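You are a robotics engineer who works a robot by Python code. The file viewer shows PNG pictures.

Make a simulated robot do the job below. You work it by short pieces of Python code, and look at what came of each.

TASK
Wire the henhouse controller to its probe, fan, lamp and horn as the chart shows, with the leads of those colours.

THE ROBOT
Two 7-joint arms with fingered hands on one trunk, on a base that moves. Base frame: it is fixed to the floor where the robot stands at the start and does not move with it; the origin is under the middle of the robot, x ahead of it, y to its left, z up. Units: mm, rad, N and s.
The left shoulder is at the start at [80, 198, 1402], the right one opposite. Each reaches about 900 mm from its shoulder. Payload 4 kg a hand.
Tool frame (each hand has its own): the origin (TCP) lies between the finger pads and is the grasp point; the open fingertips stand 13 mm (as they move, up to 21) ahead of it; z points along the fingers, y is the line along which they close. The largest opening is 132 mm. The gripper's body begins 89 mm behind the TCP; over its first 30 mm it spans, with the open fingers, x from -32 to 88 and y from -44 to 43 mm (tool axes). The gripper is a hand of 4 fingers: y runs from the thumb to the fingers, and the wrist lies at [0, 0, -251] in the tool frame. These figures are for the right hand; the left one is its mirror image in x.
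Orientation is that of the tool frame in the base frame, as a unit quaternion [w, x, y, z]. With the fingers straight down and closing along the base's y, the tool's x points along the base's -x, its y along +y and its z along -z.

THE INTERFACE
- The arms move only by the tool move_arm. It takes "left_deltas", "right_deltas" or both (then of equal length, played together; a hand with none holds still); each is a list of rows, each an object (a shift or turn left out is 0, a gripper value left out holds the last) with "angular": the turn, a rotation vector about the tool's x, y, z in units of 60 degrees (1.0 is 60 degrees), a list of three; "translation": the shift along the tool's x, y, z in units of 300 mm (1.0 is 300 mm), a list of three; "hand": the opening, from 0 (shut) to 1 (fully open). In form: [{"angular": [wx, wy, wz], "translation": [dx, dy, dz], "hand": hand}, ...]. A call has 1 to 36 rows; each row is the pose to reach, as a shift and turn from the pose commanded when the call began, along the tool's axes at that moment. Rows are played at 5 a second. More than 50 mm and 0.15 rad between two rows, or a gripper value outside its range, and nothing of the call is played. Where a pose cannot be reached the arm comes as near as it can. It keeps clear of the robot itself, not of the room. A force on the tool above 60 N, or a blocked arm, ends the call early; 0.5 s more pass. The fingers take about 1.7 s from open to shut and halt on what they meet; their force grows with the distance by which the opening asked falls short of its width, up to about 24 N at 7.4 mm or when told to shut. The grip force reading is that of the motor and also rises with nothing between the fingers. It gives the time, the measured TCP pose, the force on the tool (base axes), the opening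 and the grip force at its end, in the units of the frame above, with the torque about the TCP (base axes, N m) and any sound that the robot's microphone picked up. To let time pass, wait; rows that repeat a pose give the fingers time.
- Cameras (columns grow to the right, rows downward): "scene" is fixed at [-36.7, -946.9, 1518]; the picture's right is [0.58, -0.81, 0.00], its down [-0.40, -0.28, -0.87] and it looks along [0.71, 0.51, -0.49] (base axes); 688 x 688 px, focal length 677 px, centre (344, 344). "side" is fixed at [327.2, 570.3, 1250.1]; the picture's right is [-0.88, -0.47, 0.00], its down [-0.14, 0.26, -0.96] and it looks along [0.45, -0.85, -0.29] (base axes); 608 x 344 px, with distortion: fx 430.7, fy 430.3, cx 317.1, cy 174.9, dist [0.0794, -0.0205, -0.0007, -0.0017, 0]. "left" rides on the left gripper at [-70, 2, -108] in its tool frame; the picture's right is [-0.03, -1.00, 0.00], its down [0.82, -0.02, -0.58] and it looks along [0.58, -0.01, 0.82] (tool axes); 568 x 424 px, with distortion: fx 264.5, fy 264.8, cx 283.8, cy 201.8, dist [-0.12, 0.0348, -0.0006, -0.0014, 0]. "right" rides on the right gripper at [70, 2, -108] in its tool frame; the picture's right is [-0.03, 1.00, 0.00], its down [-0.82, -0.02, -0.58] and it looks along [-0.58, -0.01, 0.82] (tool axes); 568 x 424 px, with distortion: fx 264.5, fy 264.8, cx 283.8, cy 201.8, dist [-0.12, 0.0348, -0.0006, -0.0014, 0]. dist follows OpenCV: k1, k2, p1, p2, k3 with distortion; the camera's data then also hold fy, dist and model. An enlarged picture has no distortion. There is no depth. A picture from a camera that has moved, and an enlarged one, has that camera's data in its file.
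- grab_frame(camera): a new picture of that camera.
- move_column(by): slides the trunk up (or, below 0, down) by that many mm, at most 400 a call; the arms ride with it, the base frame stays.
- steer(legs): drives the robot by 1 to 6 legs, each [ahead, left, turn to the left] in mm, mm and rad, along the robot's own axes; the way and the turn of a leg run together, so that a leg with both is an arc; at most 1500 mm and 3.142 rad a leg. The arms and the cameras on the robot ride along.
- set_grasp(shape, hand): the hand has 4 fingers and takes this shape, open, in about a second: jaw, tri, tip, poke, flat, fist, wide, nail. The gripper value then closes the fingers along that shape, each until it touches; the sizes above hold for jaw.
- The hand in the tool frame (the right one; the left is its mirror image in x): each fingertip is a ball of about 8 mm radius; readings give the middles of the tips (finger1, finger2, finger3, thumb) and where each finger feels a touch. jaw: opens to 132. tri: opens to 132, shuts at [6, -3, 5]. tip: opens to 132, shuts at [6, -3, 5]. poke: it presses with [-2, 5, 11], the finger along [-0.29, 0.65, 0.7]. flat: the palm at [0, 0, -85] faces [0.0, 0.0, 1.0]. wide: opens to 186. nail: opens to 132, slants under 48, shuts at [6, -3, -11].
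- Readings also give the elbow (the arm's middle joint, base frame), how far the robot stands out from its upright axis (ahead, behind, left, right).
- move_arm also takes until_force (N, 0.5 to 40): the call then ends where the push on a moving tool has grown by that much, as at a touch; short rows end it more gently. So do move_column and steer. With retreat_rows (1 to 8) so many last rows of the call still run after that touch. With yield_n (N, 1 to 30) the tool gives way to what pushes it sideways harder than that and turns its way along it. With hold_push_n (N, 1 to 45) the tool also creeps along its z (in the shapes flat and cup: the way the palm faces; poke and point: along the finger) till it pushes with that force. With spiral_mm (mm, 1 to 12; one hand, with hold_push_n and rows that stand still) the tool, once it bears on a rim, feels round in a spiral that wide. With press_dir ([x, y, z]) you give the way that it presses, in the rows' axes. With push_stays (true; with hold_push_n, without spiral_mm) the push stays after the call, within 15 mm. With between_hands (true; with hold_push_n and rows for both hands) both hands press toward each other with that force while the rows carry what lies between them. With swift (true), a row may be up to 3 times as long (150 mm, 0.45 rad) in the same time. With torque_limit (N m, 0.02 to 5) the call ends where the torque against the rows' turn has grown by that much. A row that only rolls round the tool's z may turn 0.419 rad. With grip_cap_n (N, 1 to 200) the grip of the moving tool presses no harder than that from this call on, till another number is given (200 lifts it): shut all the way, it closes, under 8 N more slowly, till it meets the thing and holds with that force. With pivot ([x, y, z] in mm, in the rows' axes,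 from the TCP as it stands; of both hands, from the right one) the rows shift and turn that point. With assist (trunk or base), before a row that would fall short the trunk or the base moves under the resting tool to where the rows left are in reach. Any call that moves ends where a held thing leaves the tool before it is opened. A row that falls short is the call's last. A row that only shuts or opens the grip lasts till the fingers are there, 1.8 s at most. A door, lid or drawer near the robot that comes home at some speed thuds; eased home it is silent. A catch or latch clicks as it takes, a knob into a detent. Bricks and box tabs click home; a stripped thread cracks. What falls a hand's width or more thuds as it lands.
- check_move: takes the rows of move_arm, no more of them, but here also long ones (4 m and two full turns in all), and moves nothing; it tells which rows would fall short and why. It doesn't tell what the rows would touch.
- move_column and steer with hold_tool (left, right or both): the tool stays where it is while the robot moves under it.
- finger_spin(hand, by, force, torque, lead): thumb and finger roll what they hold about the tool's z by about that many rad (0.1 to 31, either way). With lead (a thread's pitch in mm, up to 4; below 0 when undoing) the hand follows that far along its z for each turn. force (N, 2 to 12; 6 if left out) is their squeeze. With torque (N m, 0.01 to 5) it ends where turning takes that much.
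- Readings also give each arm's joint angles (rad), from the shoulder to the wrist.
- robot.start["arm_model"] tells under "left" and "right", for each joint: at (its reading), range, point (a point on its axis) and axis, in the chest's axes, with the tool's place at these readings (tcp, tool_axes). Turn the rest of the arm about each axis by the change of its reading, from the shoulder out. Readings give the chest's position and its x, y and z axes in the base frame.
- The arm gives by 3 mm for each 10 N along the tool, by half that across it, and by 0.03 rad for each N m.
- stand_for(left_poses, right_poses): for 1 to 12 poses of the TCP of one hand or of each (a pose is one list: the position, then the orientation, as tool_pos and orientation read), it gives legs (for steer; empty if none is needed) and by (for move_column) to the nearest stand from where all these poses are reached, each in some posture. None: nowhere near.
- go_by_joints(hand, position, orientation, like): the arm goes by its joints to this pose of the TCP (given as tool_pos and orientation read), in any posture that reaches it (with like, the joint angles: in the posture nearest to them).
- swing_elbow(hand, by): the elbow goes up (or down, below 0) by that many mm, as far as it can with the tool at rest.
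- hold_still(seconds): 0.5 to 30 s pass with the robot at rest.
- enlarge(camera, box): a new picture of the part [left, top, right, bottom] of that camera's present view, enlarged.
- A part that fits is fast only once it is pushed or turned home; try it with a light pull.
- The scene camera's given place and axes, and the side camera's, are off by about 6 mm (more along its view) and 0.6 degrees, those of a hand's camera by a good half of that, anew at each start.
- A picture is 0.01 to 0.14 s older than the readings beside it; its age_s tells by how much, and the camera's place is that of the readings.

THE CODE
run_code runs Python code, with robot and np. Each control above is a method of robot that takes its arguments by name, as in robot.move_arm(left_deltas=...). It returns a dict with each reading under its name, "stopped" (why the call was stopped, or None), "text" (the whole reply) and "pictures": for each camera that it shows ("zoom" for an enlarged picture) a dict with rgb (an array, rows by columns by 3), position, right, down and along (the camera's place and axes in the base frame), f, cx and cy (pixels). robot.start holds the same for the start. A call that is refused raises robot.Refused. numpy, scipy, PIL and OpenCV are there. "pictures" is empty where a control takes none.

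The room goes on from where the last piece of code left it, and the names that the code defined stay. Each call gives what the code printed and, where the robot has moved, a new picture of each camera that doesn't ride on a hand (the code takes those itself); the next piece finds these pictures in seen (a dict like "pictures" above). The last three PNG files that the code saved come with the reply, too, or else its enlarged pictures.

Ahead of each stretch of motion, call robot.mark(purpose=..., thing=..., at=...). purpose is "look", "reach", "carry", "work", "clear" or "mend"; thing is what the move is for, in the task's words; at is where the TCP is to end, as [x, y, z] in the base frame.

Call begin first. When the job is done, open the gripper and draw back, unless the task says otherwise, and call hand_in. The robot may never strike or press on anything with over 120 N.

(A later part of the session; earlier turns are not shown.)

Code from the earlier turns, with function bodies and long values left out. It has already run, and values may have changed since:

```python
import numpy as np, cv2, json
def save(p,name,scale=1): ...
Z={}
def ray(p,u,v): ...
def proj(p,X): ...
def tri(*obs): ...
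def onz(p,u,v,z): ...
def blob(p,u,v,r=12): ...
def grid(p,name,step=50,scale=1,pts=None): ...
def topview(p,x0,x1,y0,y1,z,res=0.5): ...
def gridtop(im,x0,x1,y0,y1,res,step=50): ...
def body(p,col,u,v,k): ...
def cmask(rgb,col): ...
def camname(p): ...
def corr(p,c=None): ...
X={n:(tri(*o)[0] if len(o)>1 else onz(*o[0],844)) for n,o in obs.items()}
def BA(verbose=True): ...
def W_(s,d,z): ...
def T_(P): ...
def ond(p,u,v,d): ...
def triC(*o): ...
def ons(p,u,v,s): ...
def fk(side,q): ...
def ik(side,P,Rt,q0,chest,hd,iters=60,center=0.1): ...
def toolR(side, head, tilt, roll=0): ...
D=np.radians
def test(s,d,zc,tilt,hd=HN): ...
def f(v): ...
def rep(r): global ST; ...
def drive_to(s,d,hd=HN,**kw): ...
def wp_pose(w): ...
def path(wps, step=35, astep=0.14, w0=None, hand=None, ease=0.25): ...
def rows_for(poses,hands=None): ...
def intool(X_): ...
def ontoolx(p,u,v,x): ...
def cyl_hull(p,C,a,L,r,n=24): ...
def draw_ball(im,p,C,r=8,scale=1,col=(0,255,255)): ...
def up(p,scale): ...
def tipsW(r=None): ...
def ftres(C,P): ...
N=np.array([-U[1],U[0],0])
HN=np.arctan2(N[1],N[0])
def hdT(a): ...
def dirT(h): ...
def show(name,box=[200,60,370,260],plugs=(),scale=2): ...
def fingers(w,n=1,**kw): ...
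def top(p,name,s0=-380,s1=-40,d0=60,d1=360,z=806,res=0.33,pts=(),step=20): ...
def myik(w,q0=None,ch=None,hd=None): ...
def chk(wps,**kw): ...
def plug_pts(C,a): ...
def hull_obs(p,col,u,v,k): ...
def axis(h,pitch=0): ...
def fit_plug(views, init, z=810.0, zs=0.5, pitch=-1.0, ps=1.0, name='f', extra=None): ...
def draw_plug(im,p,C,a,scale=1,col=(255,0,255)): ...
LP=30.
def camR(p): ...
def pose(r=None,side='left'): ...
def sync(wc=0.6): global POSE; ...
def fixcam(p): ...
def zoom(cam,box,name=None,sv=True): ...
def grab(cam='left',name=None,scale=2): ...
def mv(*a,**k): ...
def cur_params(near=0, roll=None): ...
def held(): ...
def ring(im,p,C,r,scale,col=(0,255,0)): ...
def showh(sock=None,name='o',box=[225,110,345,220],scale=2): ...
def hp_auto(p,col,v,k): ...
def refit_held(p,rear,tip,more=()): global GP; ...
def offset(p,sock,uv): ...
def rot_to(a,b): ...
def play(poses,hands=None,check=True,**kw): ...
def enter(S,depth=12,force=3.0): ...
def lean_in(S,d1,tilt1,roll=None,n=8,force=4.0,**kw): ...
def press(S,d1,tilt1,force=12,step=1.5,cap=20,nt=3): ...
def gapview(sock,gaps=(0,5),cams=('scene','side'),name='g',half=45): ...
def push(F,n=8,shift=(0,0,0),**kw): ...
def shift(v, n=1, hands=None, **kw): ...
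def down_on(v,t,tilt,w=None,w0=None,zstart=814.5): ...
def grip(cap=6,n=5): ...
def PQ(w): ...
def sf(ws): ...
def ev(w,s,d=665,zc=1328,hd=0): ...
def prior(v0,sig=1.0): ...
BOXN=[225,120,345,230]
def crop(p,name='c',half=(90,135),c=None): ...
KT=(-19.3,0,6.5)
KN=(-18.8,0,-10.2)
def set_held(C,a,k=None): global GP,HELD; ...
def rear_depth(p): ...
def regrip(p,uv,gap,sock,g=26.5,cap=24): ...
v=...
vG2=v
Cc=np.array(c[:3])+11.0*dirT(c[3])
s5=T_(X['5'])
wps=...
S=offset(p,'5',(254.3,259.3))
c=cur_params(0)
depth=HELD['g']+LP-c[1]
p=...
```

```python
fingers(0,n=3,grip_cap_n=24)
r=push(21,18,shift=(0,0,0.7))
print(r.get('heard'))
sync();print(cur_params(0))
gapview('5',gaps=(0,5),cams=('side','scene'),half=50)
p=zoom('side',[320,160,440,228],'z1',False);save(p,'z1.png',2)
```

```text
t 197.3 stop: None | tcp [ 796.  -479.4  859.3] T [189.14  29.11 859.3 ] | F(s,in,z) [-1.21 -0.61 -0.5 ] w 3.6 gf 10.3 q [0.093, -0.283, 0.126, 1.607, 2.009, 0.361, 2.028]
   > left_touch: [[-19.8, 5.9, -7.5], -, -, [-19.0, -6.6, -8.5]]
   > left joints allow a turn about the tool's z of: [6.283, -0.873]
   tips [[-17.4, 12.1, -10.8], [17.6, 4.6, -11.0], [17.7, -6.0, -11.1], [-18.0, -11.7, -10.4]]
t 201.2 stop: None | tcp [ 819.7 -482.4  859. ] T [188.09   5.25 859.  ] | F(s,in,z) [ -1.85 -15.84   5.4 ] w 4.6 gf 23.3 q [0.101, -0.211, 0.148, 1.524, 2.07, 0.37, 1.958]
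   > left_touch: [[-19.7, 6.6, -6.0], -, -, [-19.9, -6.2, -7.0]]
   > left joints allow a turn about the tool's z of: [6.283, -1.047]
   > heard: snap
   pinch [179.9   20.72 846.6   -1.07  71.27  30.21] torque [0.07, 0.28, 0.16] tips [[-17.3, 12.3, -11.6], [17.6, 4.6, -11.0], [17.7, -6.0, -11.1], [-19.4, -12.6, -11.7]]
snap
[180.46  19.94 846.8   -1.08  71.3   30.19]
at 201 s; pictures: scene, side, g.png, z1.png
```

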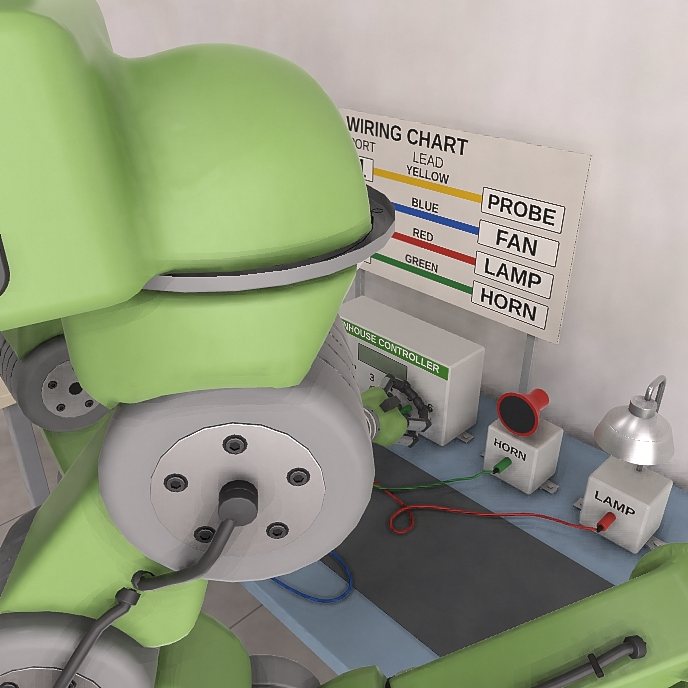

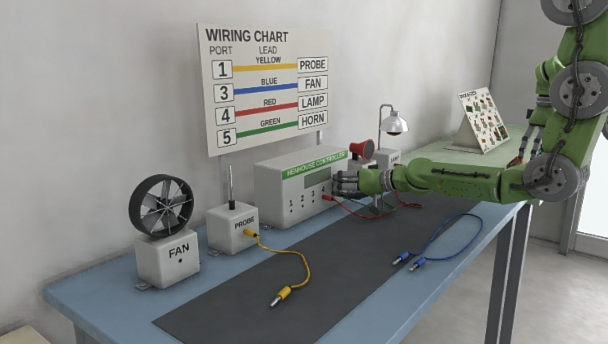

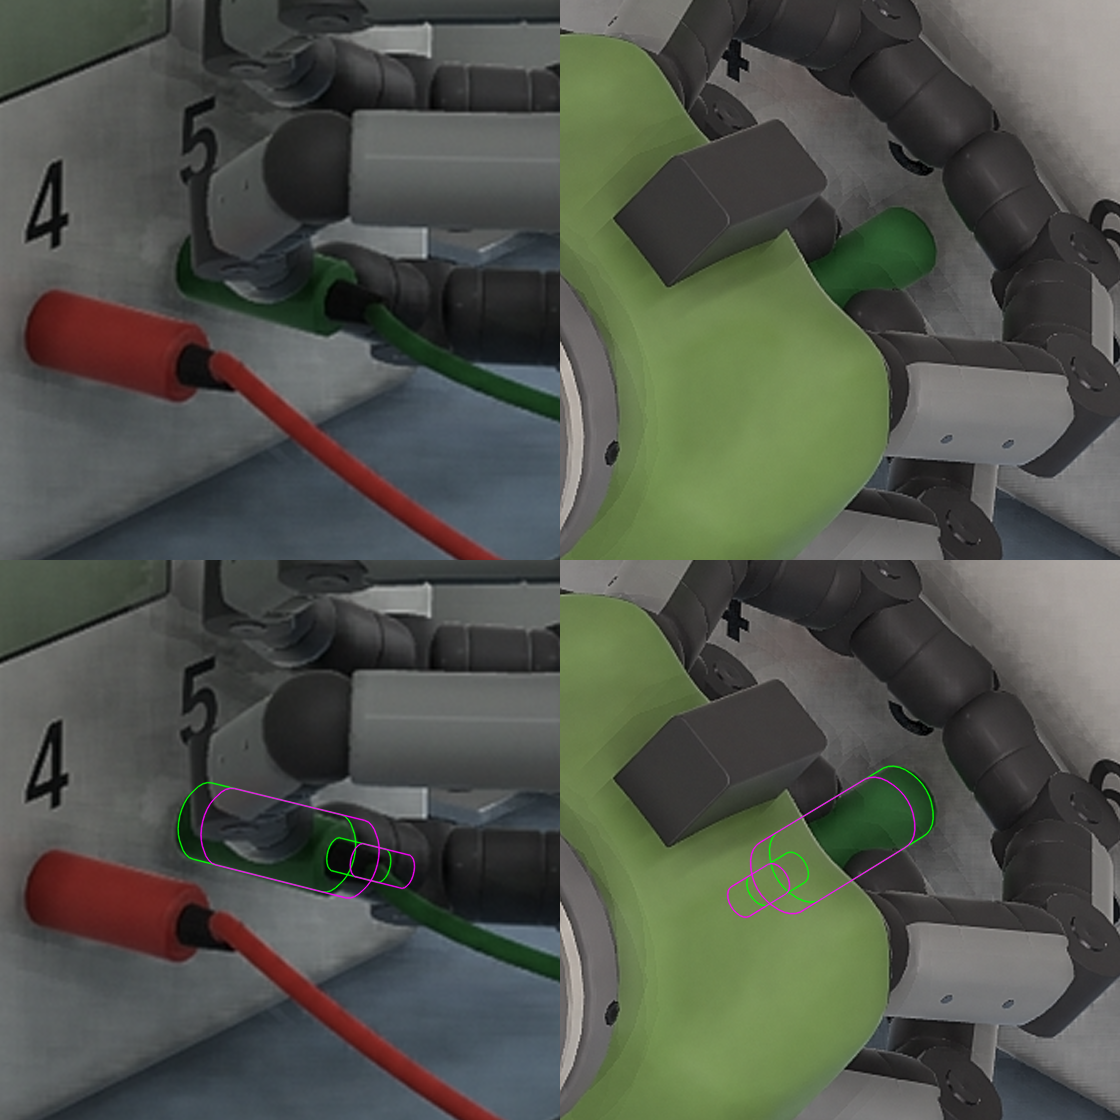

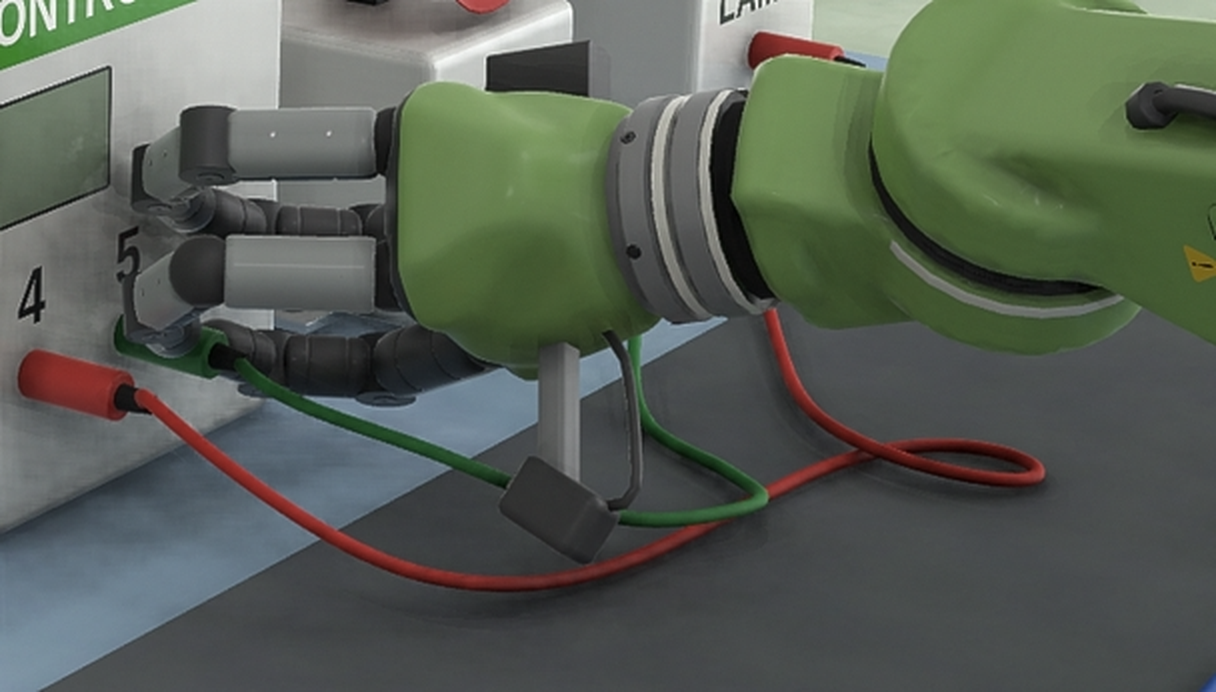

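```python
P,Rm=pose()
robot.mark(purpose='work',thing='green plug in port 5',at=(P-N*2).tolist())
r=shift((0,14,-0.5),4)
gapview('5',gaps=(0,5),cams=('side',),half=50)
print(robot.start['arm_model']['left']['range'])
```

```text
t 202.3 stop: None | tcp [ 818.2 -484.1  858.6] T [190.02   6.44 858.6 ] | F(s,in,z) [0.15 3.27 3.9 ] w 2.6 gf 23.9 q [0.103, -0.225, 0.136, 1.546, 2.04, 0.353, 1.998]
   > left_touch: [[-20.5, 5.6, -7.3], -, -, [-19.4, -7.0, -6.7]]
   > left joints allow a turn about the tool's z of: [6.283, -1.047]
   pinch [181.73  21.71 846.01  -1.1   72.03  30.17] torque [-0.02, 0.01, -0.02] tips [[-18.5, 12.1, -10.7], [17.6, 4.6, -11.0], [17.7, -6.0, -11.1], [-20.1, -11.8, -11.0]]
[[-1.8675, 1.8675], [-1.15192, 2.16421], [-0.45379, 1.65806], [0.03491, 2.56563], [-2.86234, 2.86234], [-2.86234, 2.86234], [-3.00197, 3.00197]]
at 202 s; pictures: scene, side, g.png
```

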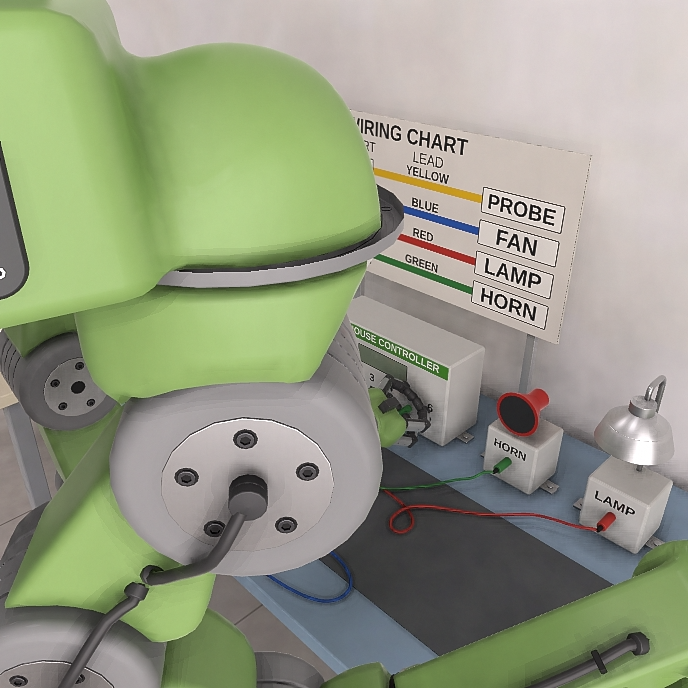

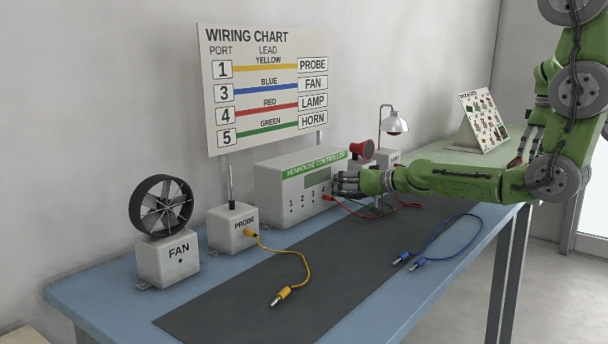

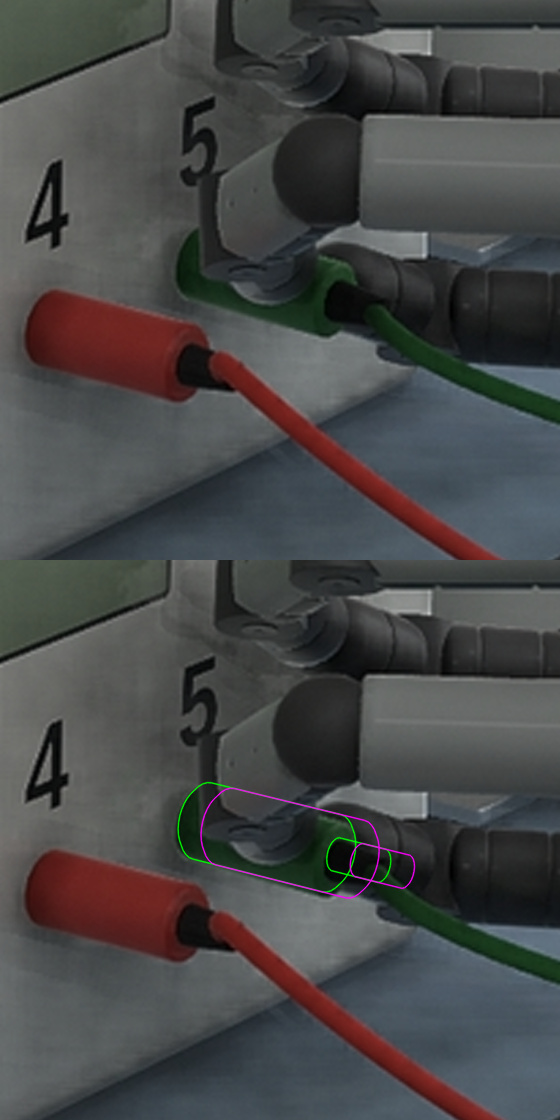

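```python
GPN=np.array([-18.,0,-11]);GPT=np.array([-18.,0,5])
def follow(seq,s,d,zc,hd,gp,q0,n=3):
    q=np.array(q0,float);mm=9;out=[];prev=None;ch=W_(s,d,zc)
    for w in seq:
        w=np.array(w,float)
        for k in ([1] if prev is None else np.linspace(0,1,n+1)[1:]):
            x=w if prev is None else prev+k*(w-prev)
            Rm=toolR('left',HN+D(x[3]),D(x[4]),D(x[5]));P=W_(*x[:3])-Rm@gp
            q,ep,er,mg=ik('left',P,Rm,q,ch,HN+D(hd),40 if prev is None else 16,0.05)
            if ep>2 or er>0.02: mg=-ep/100-er
            mm=min(mm,mg)
        prev=w;out.append((mg,q.copy()))
    return mm,out
Q0=[0.2,-0.3,0.5,1.4,1.8,1.8,2.3]
SEQ={'B1pick':([[28,305.6,840,90,46,0],[28,305.6,812,90,46,0]],GPT),
 'p3':([[90,66,845.4,0,46,0],[90,44,845.4,0,46,-10],[90,44,845.4,0,71,-25],[90,22,845.4,0,71,-25]],GPT),
 'Y2pick':([[-240,197,840,99.5,46,0],[-240,197,812,99.5,46,0]],GPN),
 'p1':([[0,66,845.4,0,46,10],[0,44,845.4,0,71,15],[0,22,845.4,0,71,15]],GPN),
 'B2pick':([[29,344,840,88,46,0],[29,344,809,88,46,0]],GPN),
 'fan':([[-326.9,66,845.4,0,46,25],[-326.9,44,845.4,0,71,30],[-326.9,22,845.4,0,71,30]],GPN)}
QS={'p3':[0,-0.2,0.35,1.5,2.2,1.2,1.8],'p1':[0,-0.2,0.35,1.5,2.2,1.2,1.8],'fan':[0.5,0,0.35,1.3,2.3,1.2,1.2]}
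import time;t0=time.time()
print(list(SEQ))
for (s,d,hd) in [(365,651,-13),(260,720,-13),(200,720,-10),(140,695,0),(140,730,0),(100,730,0),(140,730,10),(140,730,-12),(60,730,0),(0,700,0),(-100,680,0)]:
    print((s,d,hd),[round(float(follow(sq,s,d,1330,hd,gp,QS.get(k,Q0))[0]),2) for k,(sq,gp) in SEQ.items()],round(time.time()-t0))
```

```text
['B1pick', 'p3', 'Y2pick', 'p1', 'B2pick', 'fan']
(365, 651, -13) [0.56, -2.91, 0.61, -2.3, 0.47, -3.65] 0
(260, 720, -13) [0.33, -1.61, 0.49, -0.84, 0.38, -3.12] 1
(200, 720, -10) [0.13, -0.68, 0.47, 0.15, 0.14, -2.76] 1
(140, 695, 0) [0.04, 0.05, 0.44, 0.37, 0.03, -2.27] 2
(140, 730, 0) [0.08, 0.02, 0.37, 0.35, 0.07, -2.23] 2
(100, 730, 0) [0.04, 0.09, 0.35, 0.43, 0.04, -2.23] 3
(140, 730, 10) [0.16, 0.01, 0.25, 0.35, 0.13, -2.75] 3
(140, 730, -12) [0.05, -0.06, 0.45, 0.33, 0.04, -2.42] 4
(60, 730, 0) [0.02, -0.09, 0.34, 0.51, 0.02, -1.67] 4
(0, 700, 0) [0.0, -0.22, 0.38, 0.46, 0.0, -0.06] 5
(-100, 680, 0) [-0.39, -0.51, 0.21, 0.29, -0.26, 0.5] 5
at 202 s; pictures: none, as the robot has not moved
```

```python
SEQ['p3']=([[90,66,845.4,0,45,0],[90,44,845.4,0,45,-5],[90,44,845.4,0,71,-15],[90,22,845.4,0,71,-15]],GPT)
SEQ['B1pick']=([[28,305.6,838,90,44,0],[28,305.6,812,90,44,0]],GPT)
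SEQ['B2pick']=([[29,344,836,88,44,0],[29,344,809,88,44,0]],GPN)
res=[];t0=time.time()
for s in (100,140,180,220):
  for d in (700,750,800):
    for hd in (-10,0,10,20):
      for zc in (1330,1390):
        m=[float(follow(SEQ[k][0],s,d,zc,hd,SEQ[k][1],QS.get(k,Q0),n=2)[0]) for k in ('B1pick','p3','B2pick')]
        res.append((min(m),s,d,hd,zc,np.round(m,2)))
res.sort(key=lambda r:-r[0])
for r in res[:16]: print(r[1:],[round(float(follow(SEQ[k][0],r[1],r[2],r[4],r[3],SEQ[k][1],QS.get(k,Q0),n=2)[0]),2) for k in ('Y2pick','p1')])
print(time.time()-t0)
```

```text
(140, 700, 20, 1330, array([0.18, 0.18, 0.17])) [0.22, 0.36]
(100, 800, -10, 1330, array([0.17, 0.17, 0.15])) [0.24, 0.38]
(140, 750, 0, 1330, array([0.15, 0.17, 0.14])) [0.31, 0.34]
(140, 750, 10, 1330, array([0.23, 0.12, 0.21])) [0.14, 0.35]
(140, 800, -10, 1330, array([0.22, 0.1 , 0.21])) [0.25, 0.3]
(140, 750, -10, 1330, array([0.1 , 0.14, 0.09])) [0.4, 0.32]
(140, 700, 10, 1330, array([0.09, 0.21, 0.09])) [0.35, 0.37]
(100, 750, 0, 1330, array([0.1 , 0.15, 0.08])) [0.29, 0.42]
(180, 700, 10, 1330, array([0.16, 0.08, 0.16])) [0.35, 0.29]
(180, 700, 0, 1330, array([0.1 , 0.07, 0.11])) [0.44, 0.28]
(180, 700, 20, 1330, array([0.24, 0.06, 0.24])) [0.22, 0.28]
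(140, 800, 0, 1330, array([0.29, 0.05, 0.27])) [-0.05, 0.28]
(100, 700, 10, 1330, array([0.06, 0.15, 0.05])) [0.33, 0.45]
(100, 750, -10, 1330, array([0.05, 0.25, 0.05])) [0.39, 0.41]
(140, 700, 0, 1330, array([0.05, 0.22, 0.04])) [0.43, 0.37]
(180, 700, -10, 1330, array([0.07, 0.04, 0.07])) [0.49, 0.25]
19.62571954727173
at 202 s; pictures: none, as the robot has not moved
```

```python
print('start',T_([0,0,0]))
wps=[[190,37,866,-1,66,28],[205,80,888,6,56,17],[228,145,900,28,47,3]]
robot.mark(purpose='clear',thing='green plug in port 5',at=wp_pose(wps[-1])[0].tolist())
fingers(23,grip_cap_n=6)
mv(wps)
THING='blue lead, first plug'
GP=GPT.copy();KK=KT
robot.mark(purpose='reach',thing=THING,at=wp_pose([34,305.6,838,90,44,0])[0].tolist())
drive_to(135,745,HN+D(2))
sync();print(cur_params(45))
top(grab('side'),'t',-380,600,0,420,res=0.8,step=40);
```

```text
start [-148.94  894.64    0.  ]
t 204.9 stop: None | tcp [ 816.5 -484.2  861.3] T [190.41   8.1  861.3 ] | F(s,in,z) [ 0.71 -1.2  -0.6 ] w 21.1 gf 0.0 q [0.101, -0.227, 0.141, 1.546, 2.047, 0.36, 1.988]
   > left joints allow a turn about the tool's z of: [6.283, -1.047]
   tips [[-17.7, 20.0, -10.7], [18.7, 18.2, -10.7], [17.7, -18.4, -11.7], [-17.8, -19.2, -9.7]]
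t 207.5 stop: None | tcp [ 693.1 -493.   903.8] T [219.92 128.24 903.8 ] | F(s,in,z) [-0.46 -0.28 -0.7 ] w 21.1 gf 0.1 q [-0.25, -0.45, 0.487, 1.85, 1.943, 1.693, 1.95]
   > left joints allow a turn about the tool's z of: [5.236, -1.047]
   pinch [228.74 146.5  896.76  28.36  47.28   2.68] rows 8
t 209.5 stop: None | tcp [ 607.4 -114.6  905. ] T [-138.57  276.61  905.  ] | F(s,in,z) [0.41 0.58 0.5 ] w 21.1 gf 0.0 q [-0.248, -0.45, 0.487, 1.85, 1.943, 1.693, 1.95]
base [132.23 748.56   0.  ] 1.930805348675584
[-133.29  283.27  888.37   43.16   47.34    2.84]
at 210 s; pictures: scene, side, t.png
```

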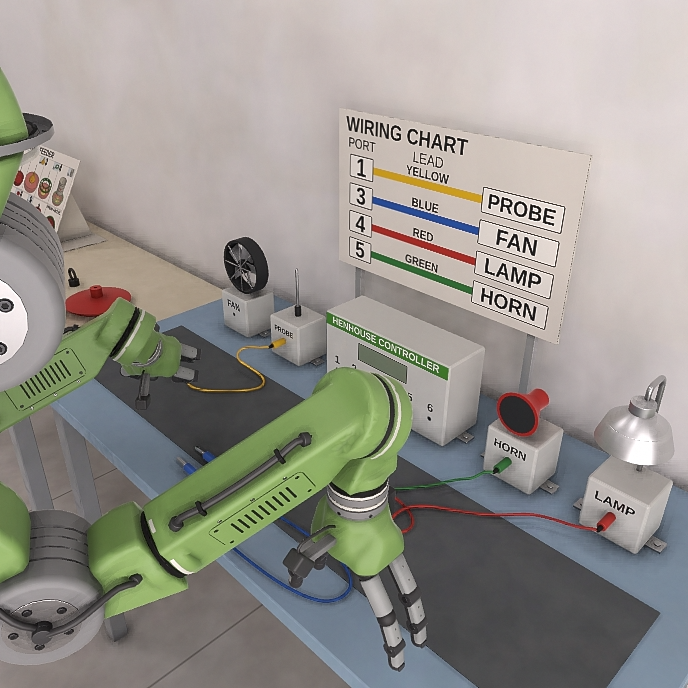

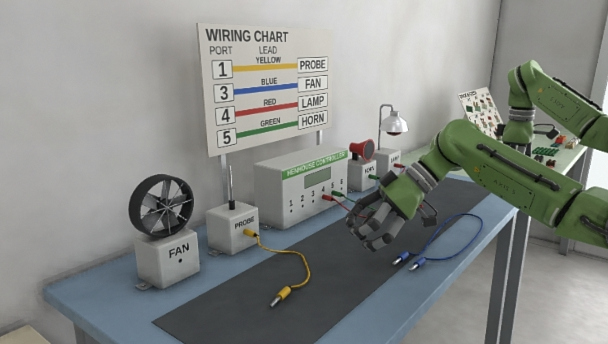

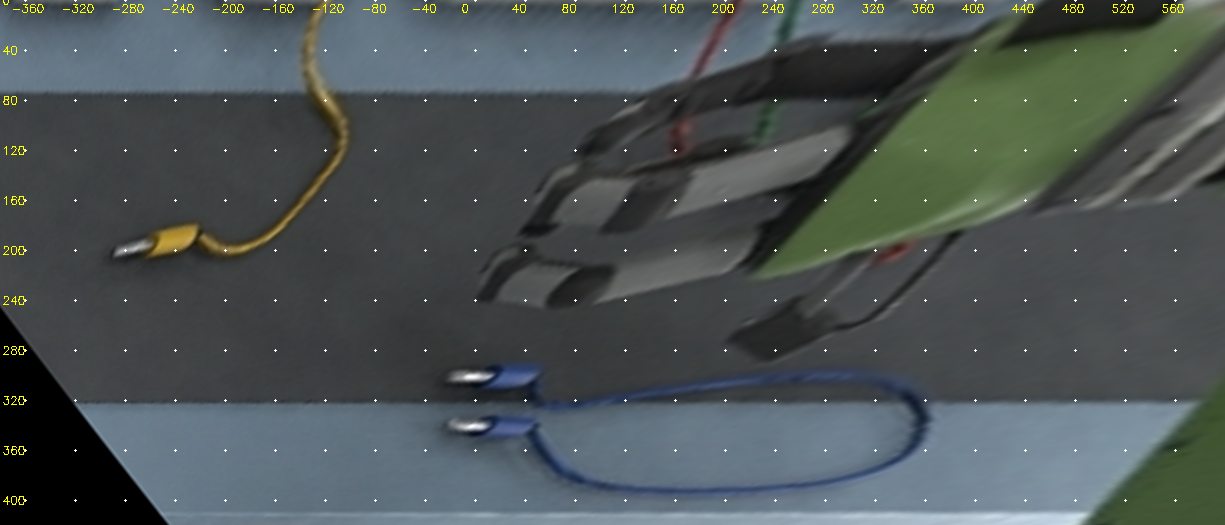

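```python
THING='yellow lead, second plug'
GP=GPN.copy();KK=KN
v0=np.array([-250.2,198.6,810,99.5,0]);h=v0[3];g=v0[:3]-16*dirT(h)
wps=[[-195,225,872,80,46,0],[g[0],g[1],838,h,46,0]]
robot.mark(purpose='reach',thing=THING,at=wp_pose(wps[-1])[0].tolist())
mv(wps,hand=(21/132,21/132),step=30,astep=0.12)
sync();p=show('pre',[150,0,420,220],plugs=[(W_(*v0[:3]),axis(v0[3],0))])
```

```text
t 212.7 stop: None | tcp [701.6 -10.3 843.1] T [-257.28  201.38  843.1 ] | F(s,in,z) [1.43 0.55 1.2 ] w 20.9 gf 0.1 q [-0.007, 0.419, 0.202, 0.925, 1.67, 2.03, 2.581]
   > left joints allow a turn about the tool's z of: [5.934, -0.349]
   pinch [-237.13  198.06  837.81   99.36   45.95   -0.02] rows 10
at 213 s; pictures: scene, side, pre.png
```

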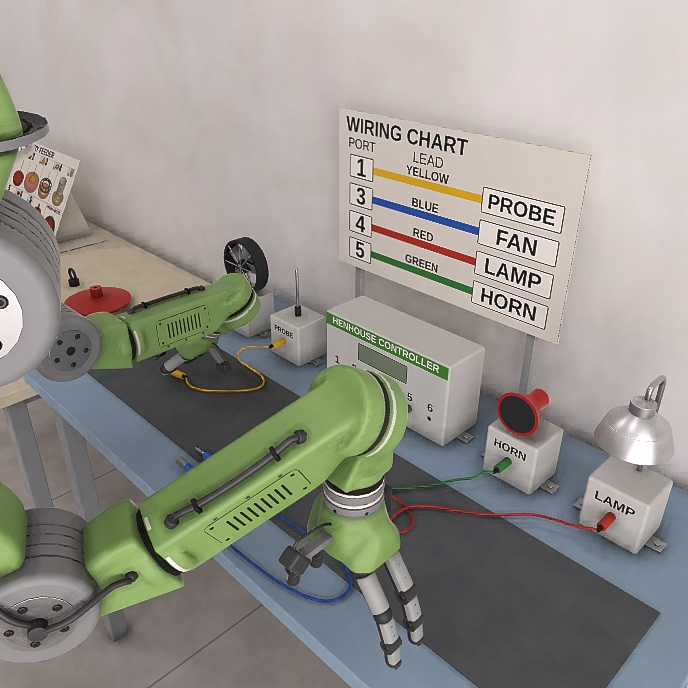

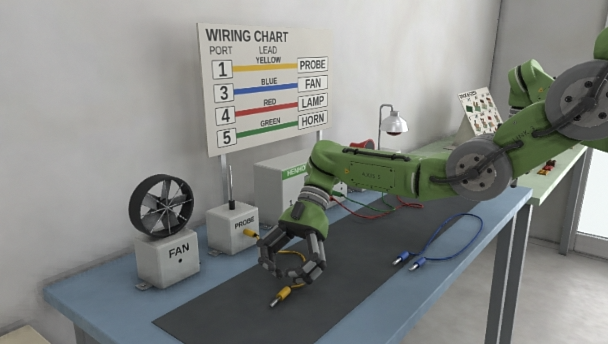

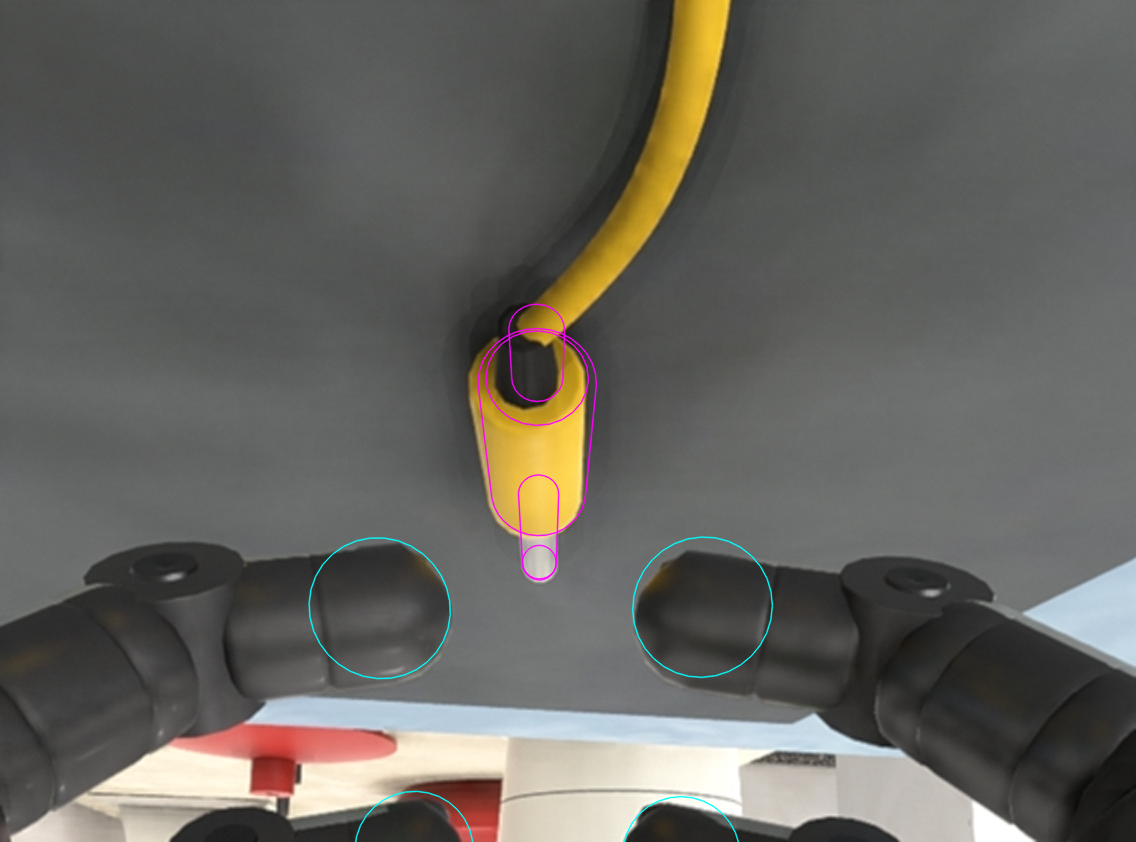

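```python
p=Z['pre']
v=fit_plug([(p,None,{'rear':np.array([263.7,189.]),'tip':np.array([270.,282.5])},1)],(v0[0],v0[1],v0[3]),pitch=-0.3,ps=0.7,zs=0.3,extra=prior((v0[0],v0[1],v0[3]),2.0))
vY2=v
down_on(v,-11.5,45.5,w=21)
p=show('o',BOXN,plugs=[(W_(*v[:3]),axis(v[3],v[4]))])
```

```text
plug [-250.71  197.98  810.05  100.85    0.26] cost 0.4
t 215.2 stop: stopped in row 9 (left hand): the force on the tool changed by as much as was asked; the commanded pose now lies on the row's line, as far along as the tool got | tcp [703.8  -8.  816. ] T [-259.92  199.6   816.  ] | F(s,in,z) [ 0.36  0.26 -0.5 ] w 21.0 gf 0.1 q [-0.002, 0.497, 0.119, 0.833, 1.73, 1.943, 2.71]
   > left joints allow a turn about the tool's z of: [5.934, -0.175]
   > stopped in row 9 (left hand): the force on the tool changed by as much as was asked; the commanded pose now lies on the row's line, as far along as the tool got
   pinch [-239.82  195.78  810.87  100.78   45.51   -0.  ] torque [0.01, -0.01, -0.02] tips [[-17.4, 17.8, -11.1], [18.0, 17.4, -10.8], [18.0, -19.2, -10.8], [-18.4, -18.0, -9.9]]
at [-239.54  196.19  811.35  100.75   45.46    0.03] along -11.3 across 0.3
at 215 s; pictures: scene, side, f.png, o.png
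```

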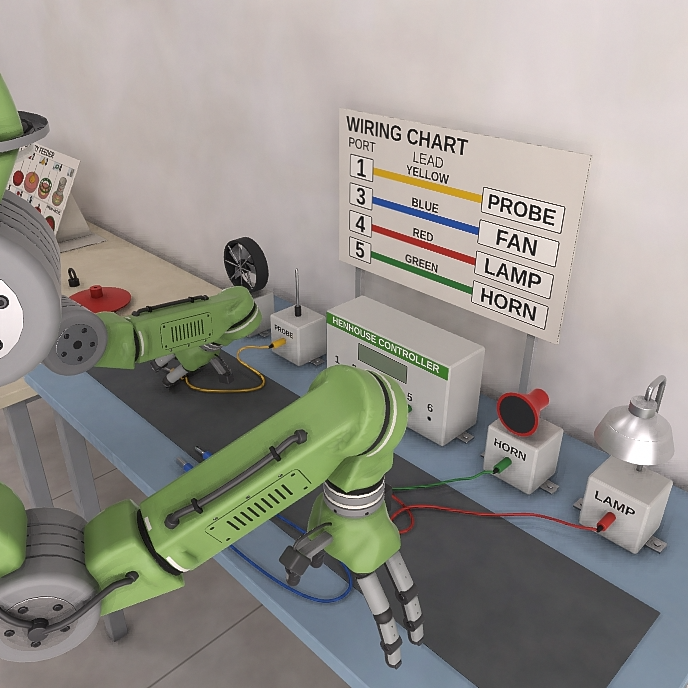

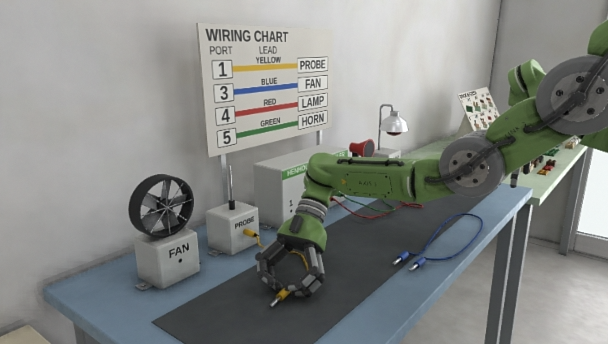

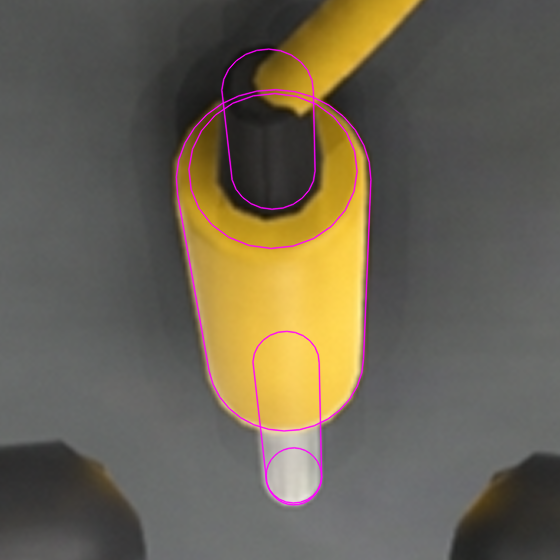

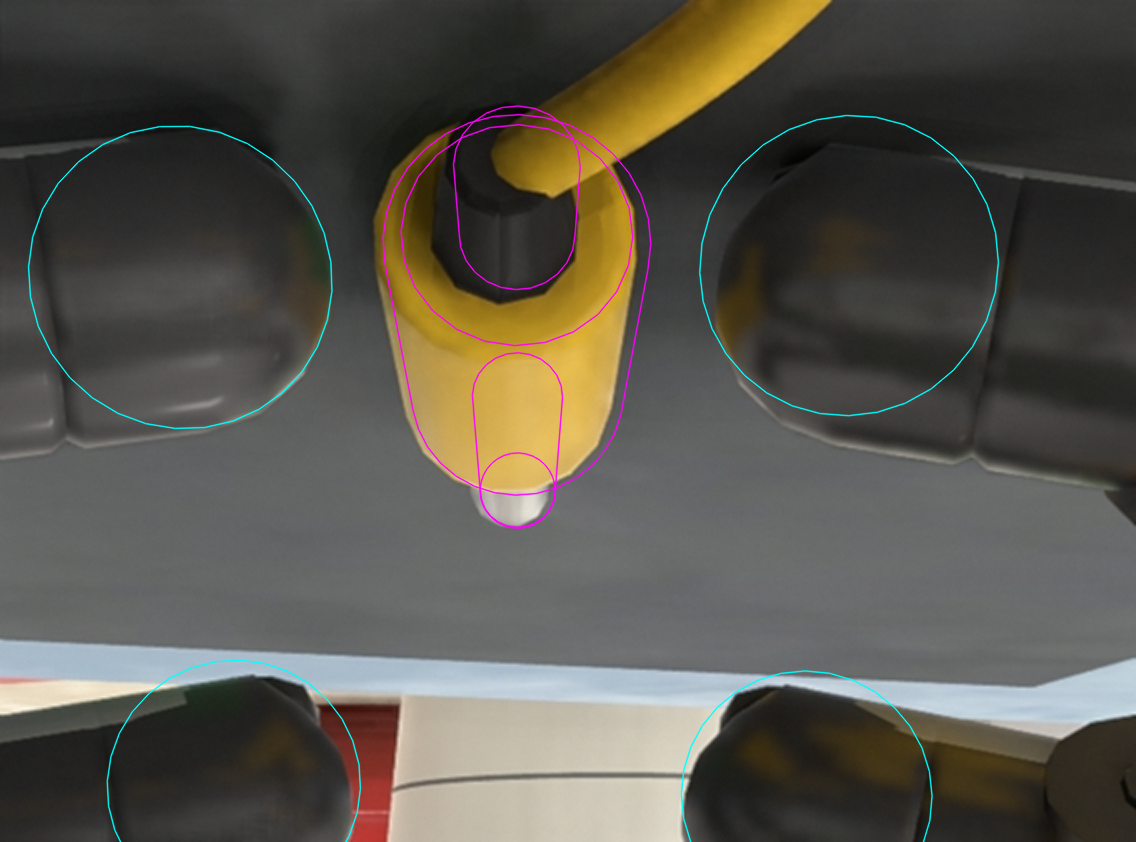

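```python
grip(6)
sync();c=cur_params(100)
Cc=np.array(c[:3])+11.2*dirT(c[3]);set_held(W_(Cc[0],Cc[1],c[2]-1.2),axis(c[3],0))
s1=T_(X['1'])
wps=[[c[0]+3,c[1]-1,832,c[3]-2,45.5,0],[-170,185,865,75,45.5,2],[-50,140,870,28,45.5,7],[-3,92,853,2,45.5,12],[s1[0],68,846,0,45.5,12]]
robot.mark(purpose='carry',thing='yellow plug to port 1',at=wp_pose(wps[-1])[0].tolist())
mv(wps,step=30,astep=0.12)
sync()
p=showh('1','o',BOXN);crop(p)
```

```text
t 217.2 stop: None | tcp [703.7  -7.6 816.2] T [-260.3   199.77  816.2 ] | F(s,in,z) [-0.44 -0.38 -1.  ] w 4.8 gf 5.6 q [0.0, 0.497, 0.119, 0.833, 1.728, 1.943, 2.71]
   > left_touch: [[-18.7, 5.6, -9.2], -, -, [-18.6, -6.6, -9.6]]
   > left joints allow a turn about the tool's z of: [5.934, -0.175]
   tips [[-18.6, 11.1, -10.9], [18.5, 5.9, -11.5], [18.0, -5.9, -12.5], [-17.5, -13.6, -10.6]]
held [-18.85  -0.   -10.15] [0.7  0.   0.71] g 26.2 lean 45.5
t 221.1 stop: None | tcp [ 808.2 -292.1  852.3] T [  2.47  48.72 852.3 ] | F(s,in,z) [ 0.05  0.31 -1.2 ] w 4.6 gf 5.8 q [-0.269, 0.227, 0.271, 1.15, 2.449, 1.077, 1.557]
   > left_touch: [[-19.7, 6.9, -9.4], -, -, [-19.2, -7.0, -10.4]]
   > left joints allow a turn about the tool's z of: [4.712, -1.396]
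   pinch [  1.2   69.17 846.08   0.18  45.59  12.13] rows 17
at 221 s; pictures: scene, side, o.png, c.png
```

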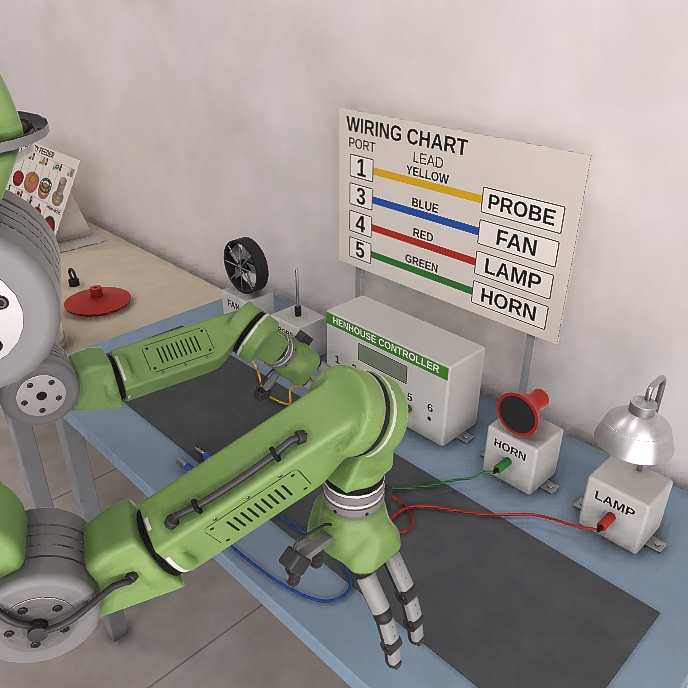

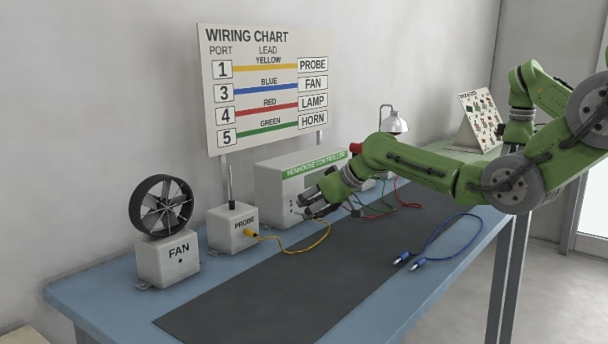

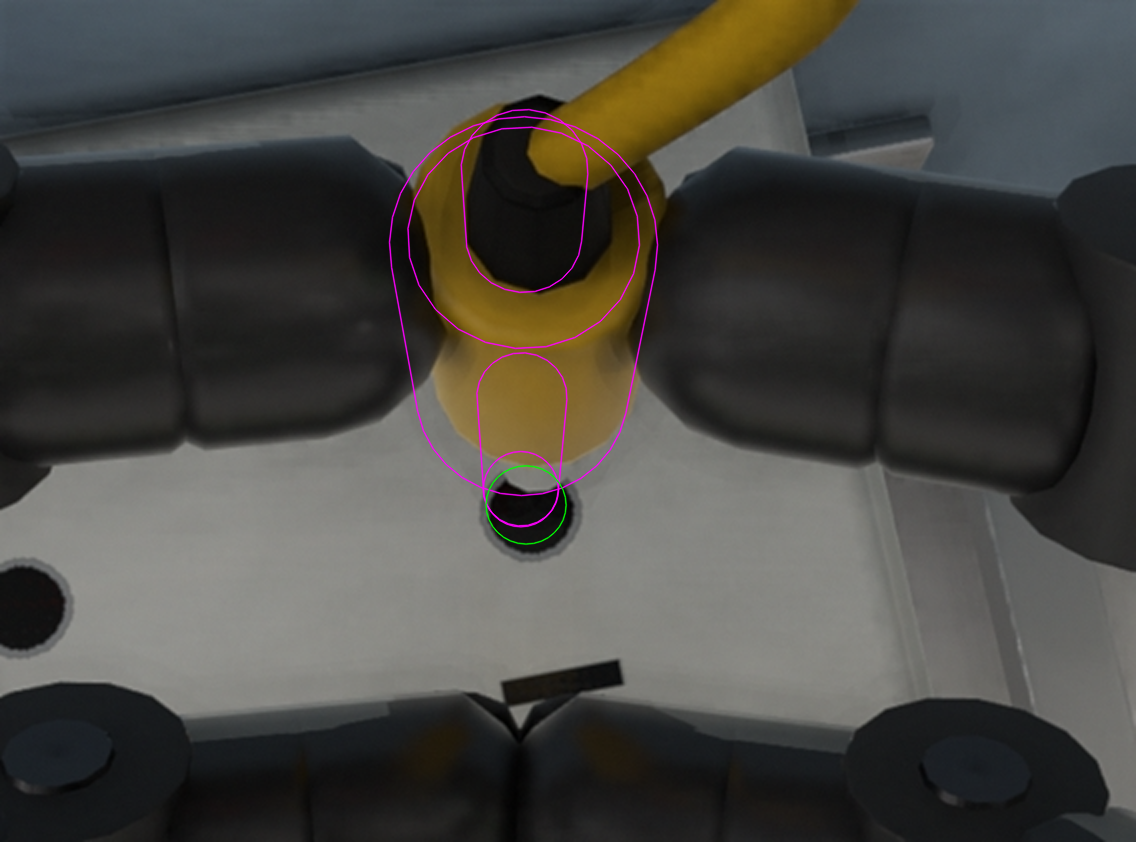

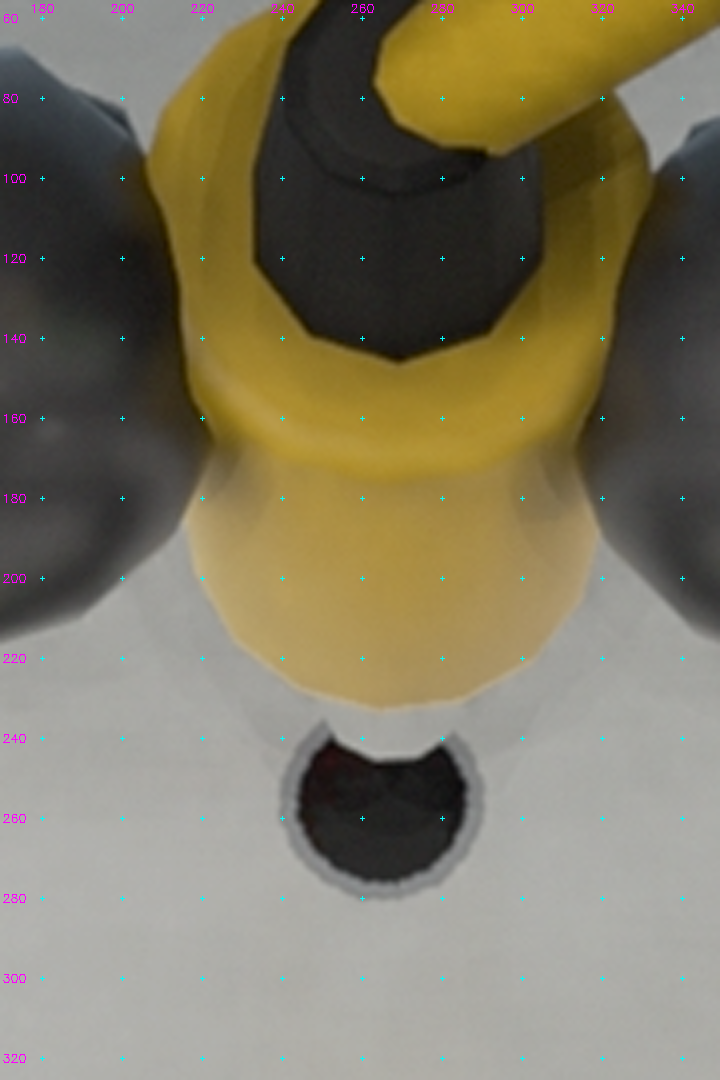

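```python
p=Z['o']
refit_held(p,np.array([269.5,113.]),np.array([266.5,227.3]))
S=offset(p,'1',(265,255));SK=S
robot.mark(purpose='work',thing='yellow plug into port 1',at=wp_pose([S[0],25,S[2],0,72,15])[0].tolist())
r=enter(S,depth=11.5)
sync();c=cur_params(0);print(c);p=showh('1','o0',BOXN)
depth=HELD['g']+LP-c[1];print('depth',depth)
if depth>7:
    r=lean_in([S[0],0,S[2]],c[1],71.5,roll=15,n=7,force=6)
    sync();print(cur_params(0));p=show('o',BOXN)
    gapview('1',gaps=(0,20),cams=('side',),half=50)
```

```text
refit [ 0.19  1.08 -0.93  0.74 -1.91]
held [-19.37  -0.84  -9.68] [ 0.67 -0.    0.74] g 26.2 lean 47.7
socket seen [ -0.31   0.   846.04] map [  0.     0.   845.42] tip [ -0.68  11.94 844.72] plug heading,pitch 0.7 -1.9
t 223.4 stop: None | tcp [ 831.1 -295.7  852.3] T [  2.15  25.54 852.3 ] | F(s,in,z) [ 0.35 -2.07 -0.2 ] w 4.9 gf 5.7 q [-0.255, 0.307, 0.229, 1.068, 2.464, 0.986, 1.593]
   > left_touch: [[-18.1, 6.2, -7.8], -, -, [-19.1, -7.3, -10.1]]
   > left joints allow a turn about the tool's z of: [4.712, -1.396]
   pinch [ -0.31  45.79 844.97  -0.08  47.33  12.09] torque [-0.04, 0.01, -0.03] tips [[-18.6, 11.1, -10.9], [18.5, 5.9, -11.5], [18.0, -5.9, -12.5], [-17.5, -13.6, -10.6]]
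[ -0.79  45.43 844.49  -0.06  47.33  12.1 ]
depth 10.806381001090692
t 225.3 stop: None | tcp [ 826.5 -295.4  860.7] T [  2.63  30.13 860.7 ] | F(s,in,z) [1.08 0.19 0.  ] w 4.6 gf 3.2 q [-0.255, 0.23, 0.035, 1.171, 2.033, 0.405, 2.272]
   > left_touch: [[-18.7, 7.2, -7.9], -, -, [-20.1, -7.1, -10.0]]
   > left joints allow a turn about the tool's z of: [6.283, -0.698]
   pinch [ -2.08  45.49 846.16  -0.01  71.36  14.78] torque [-0.06, 0.03, 0.0] tips [[-18.6, 11.1, -10.9], [18.5, 5.9, -11.5], [18.0, -5.9, -12.5], [-17.5, -13.6, -10.6]]
[ -1.01  44.65 846.54   0.    71.42  14.8 ]
at 225 s; pictures: scene, side, o0.png, o.png, g.png
```

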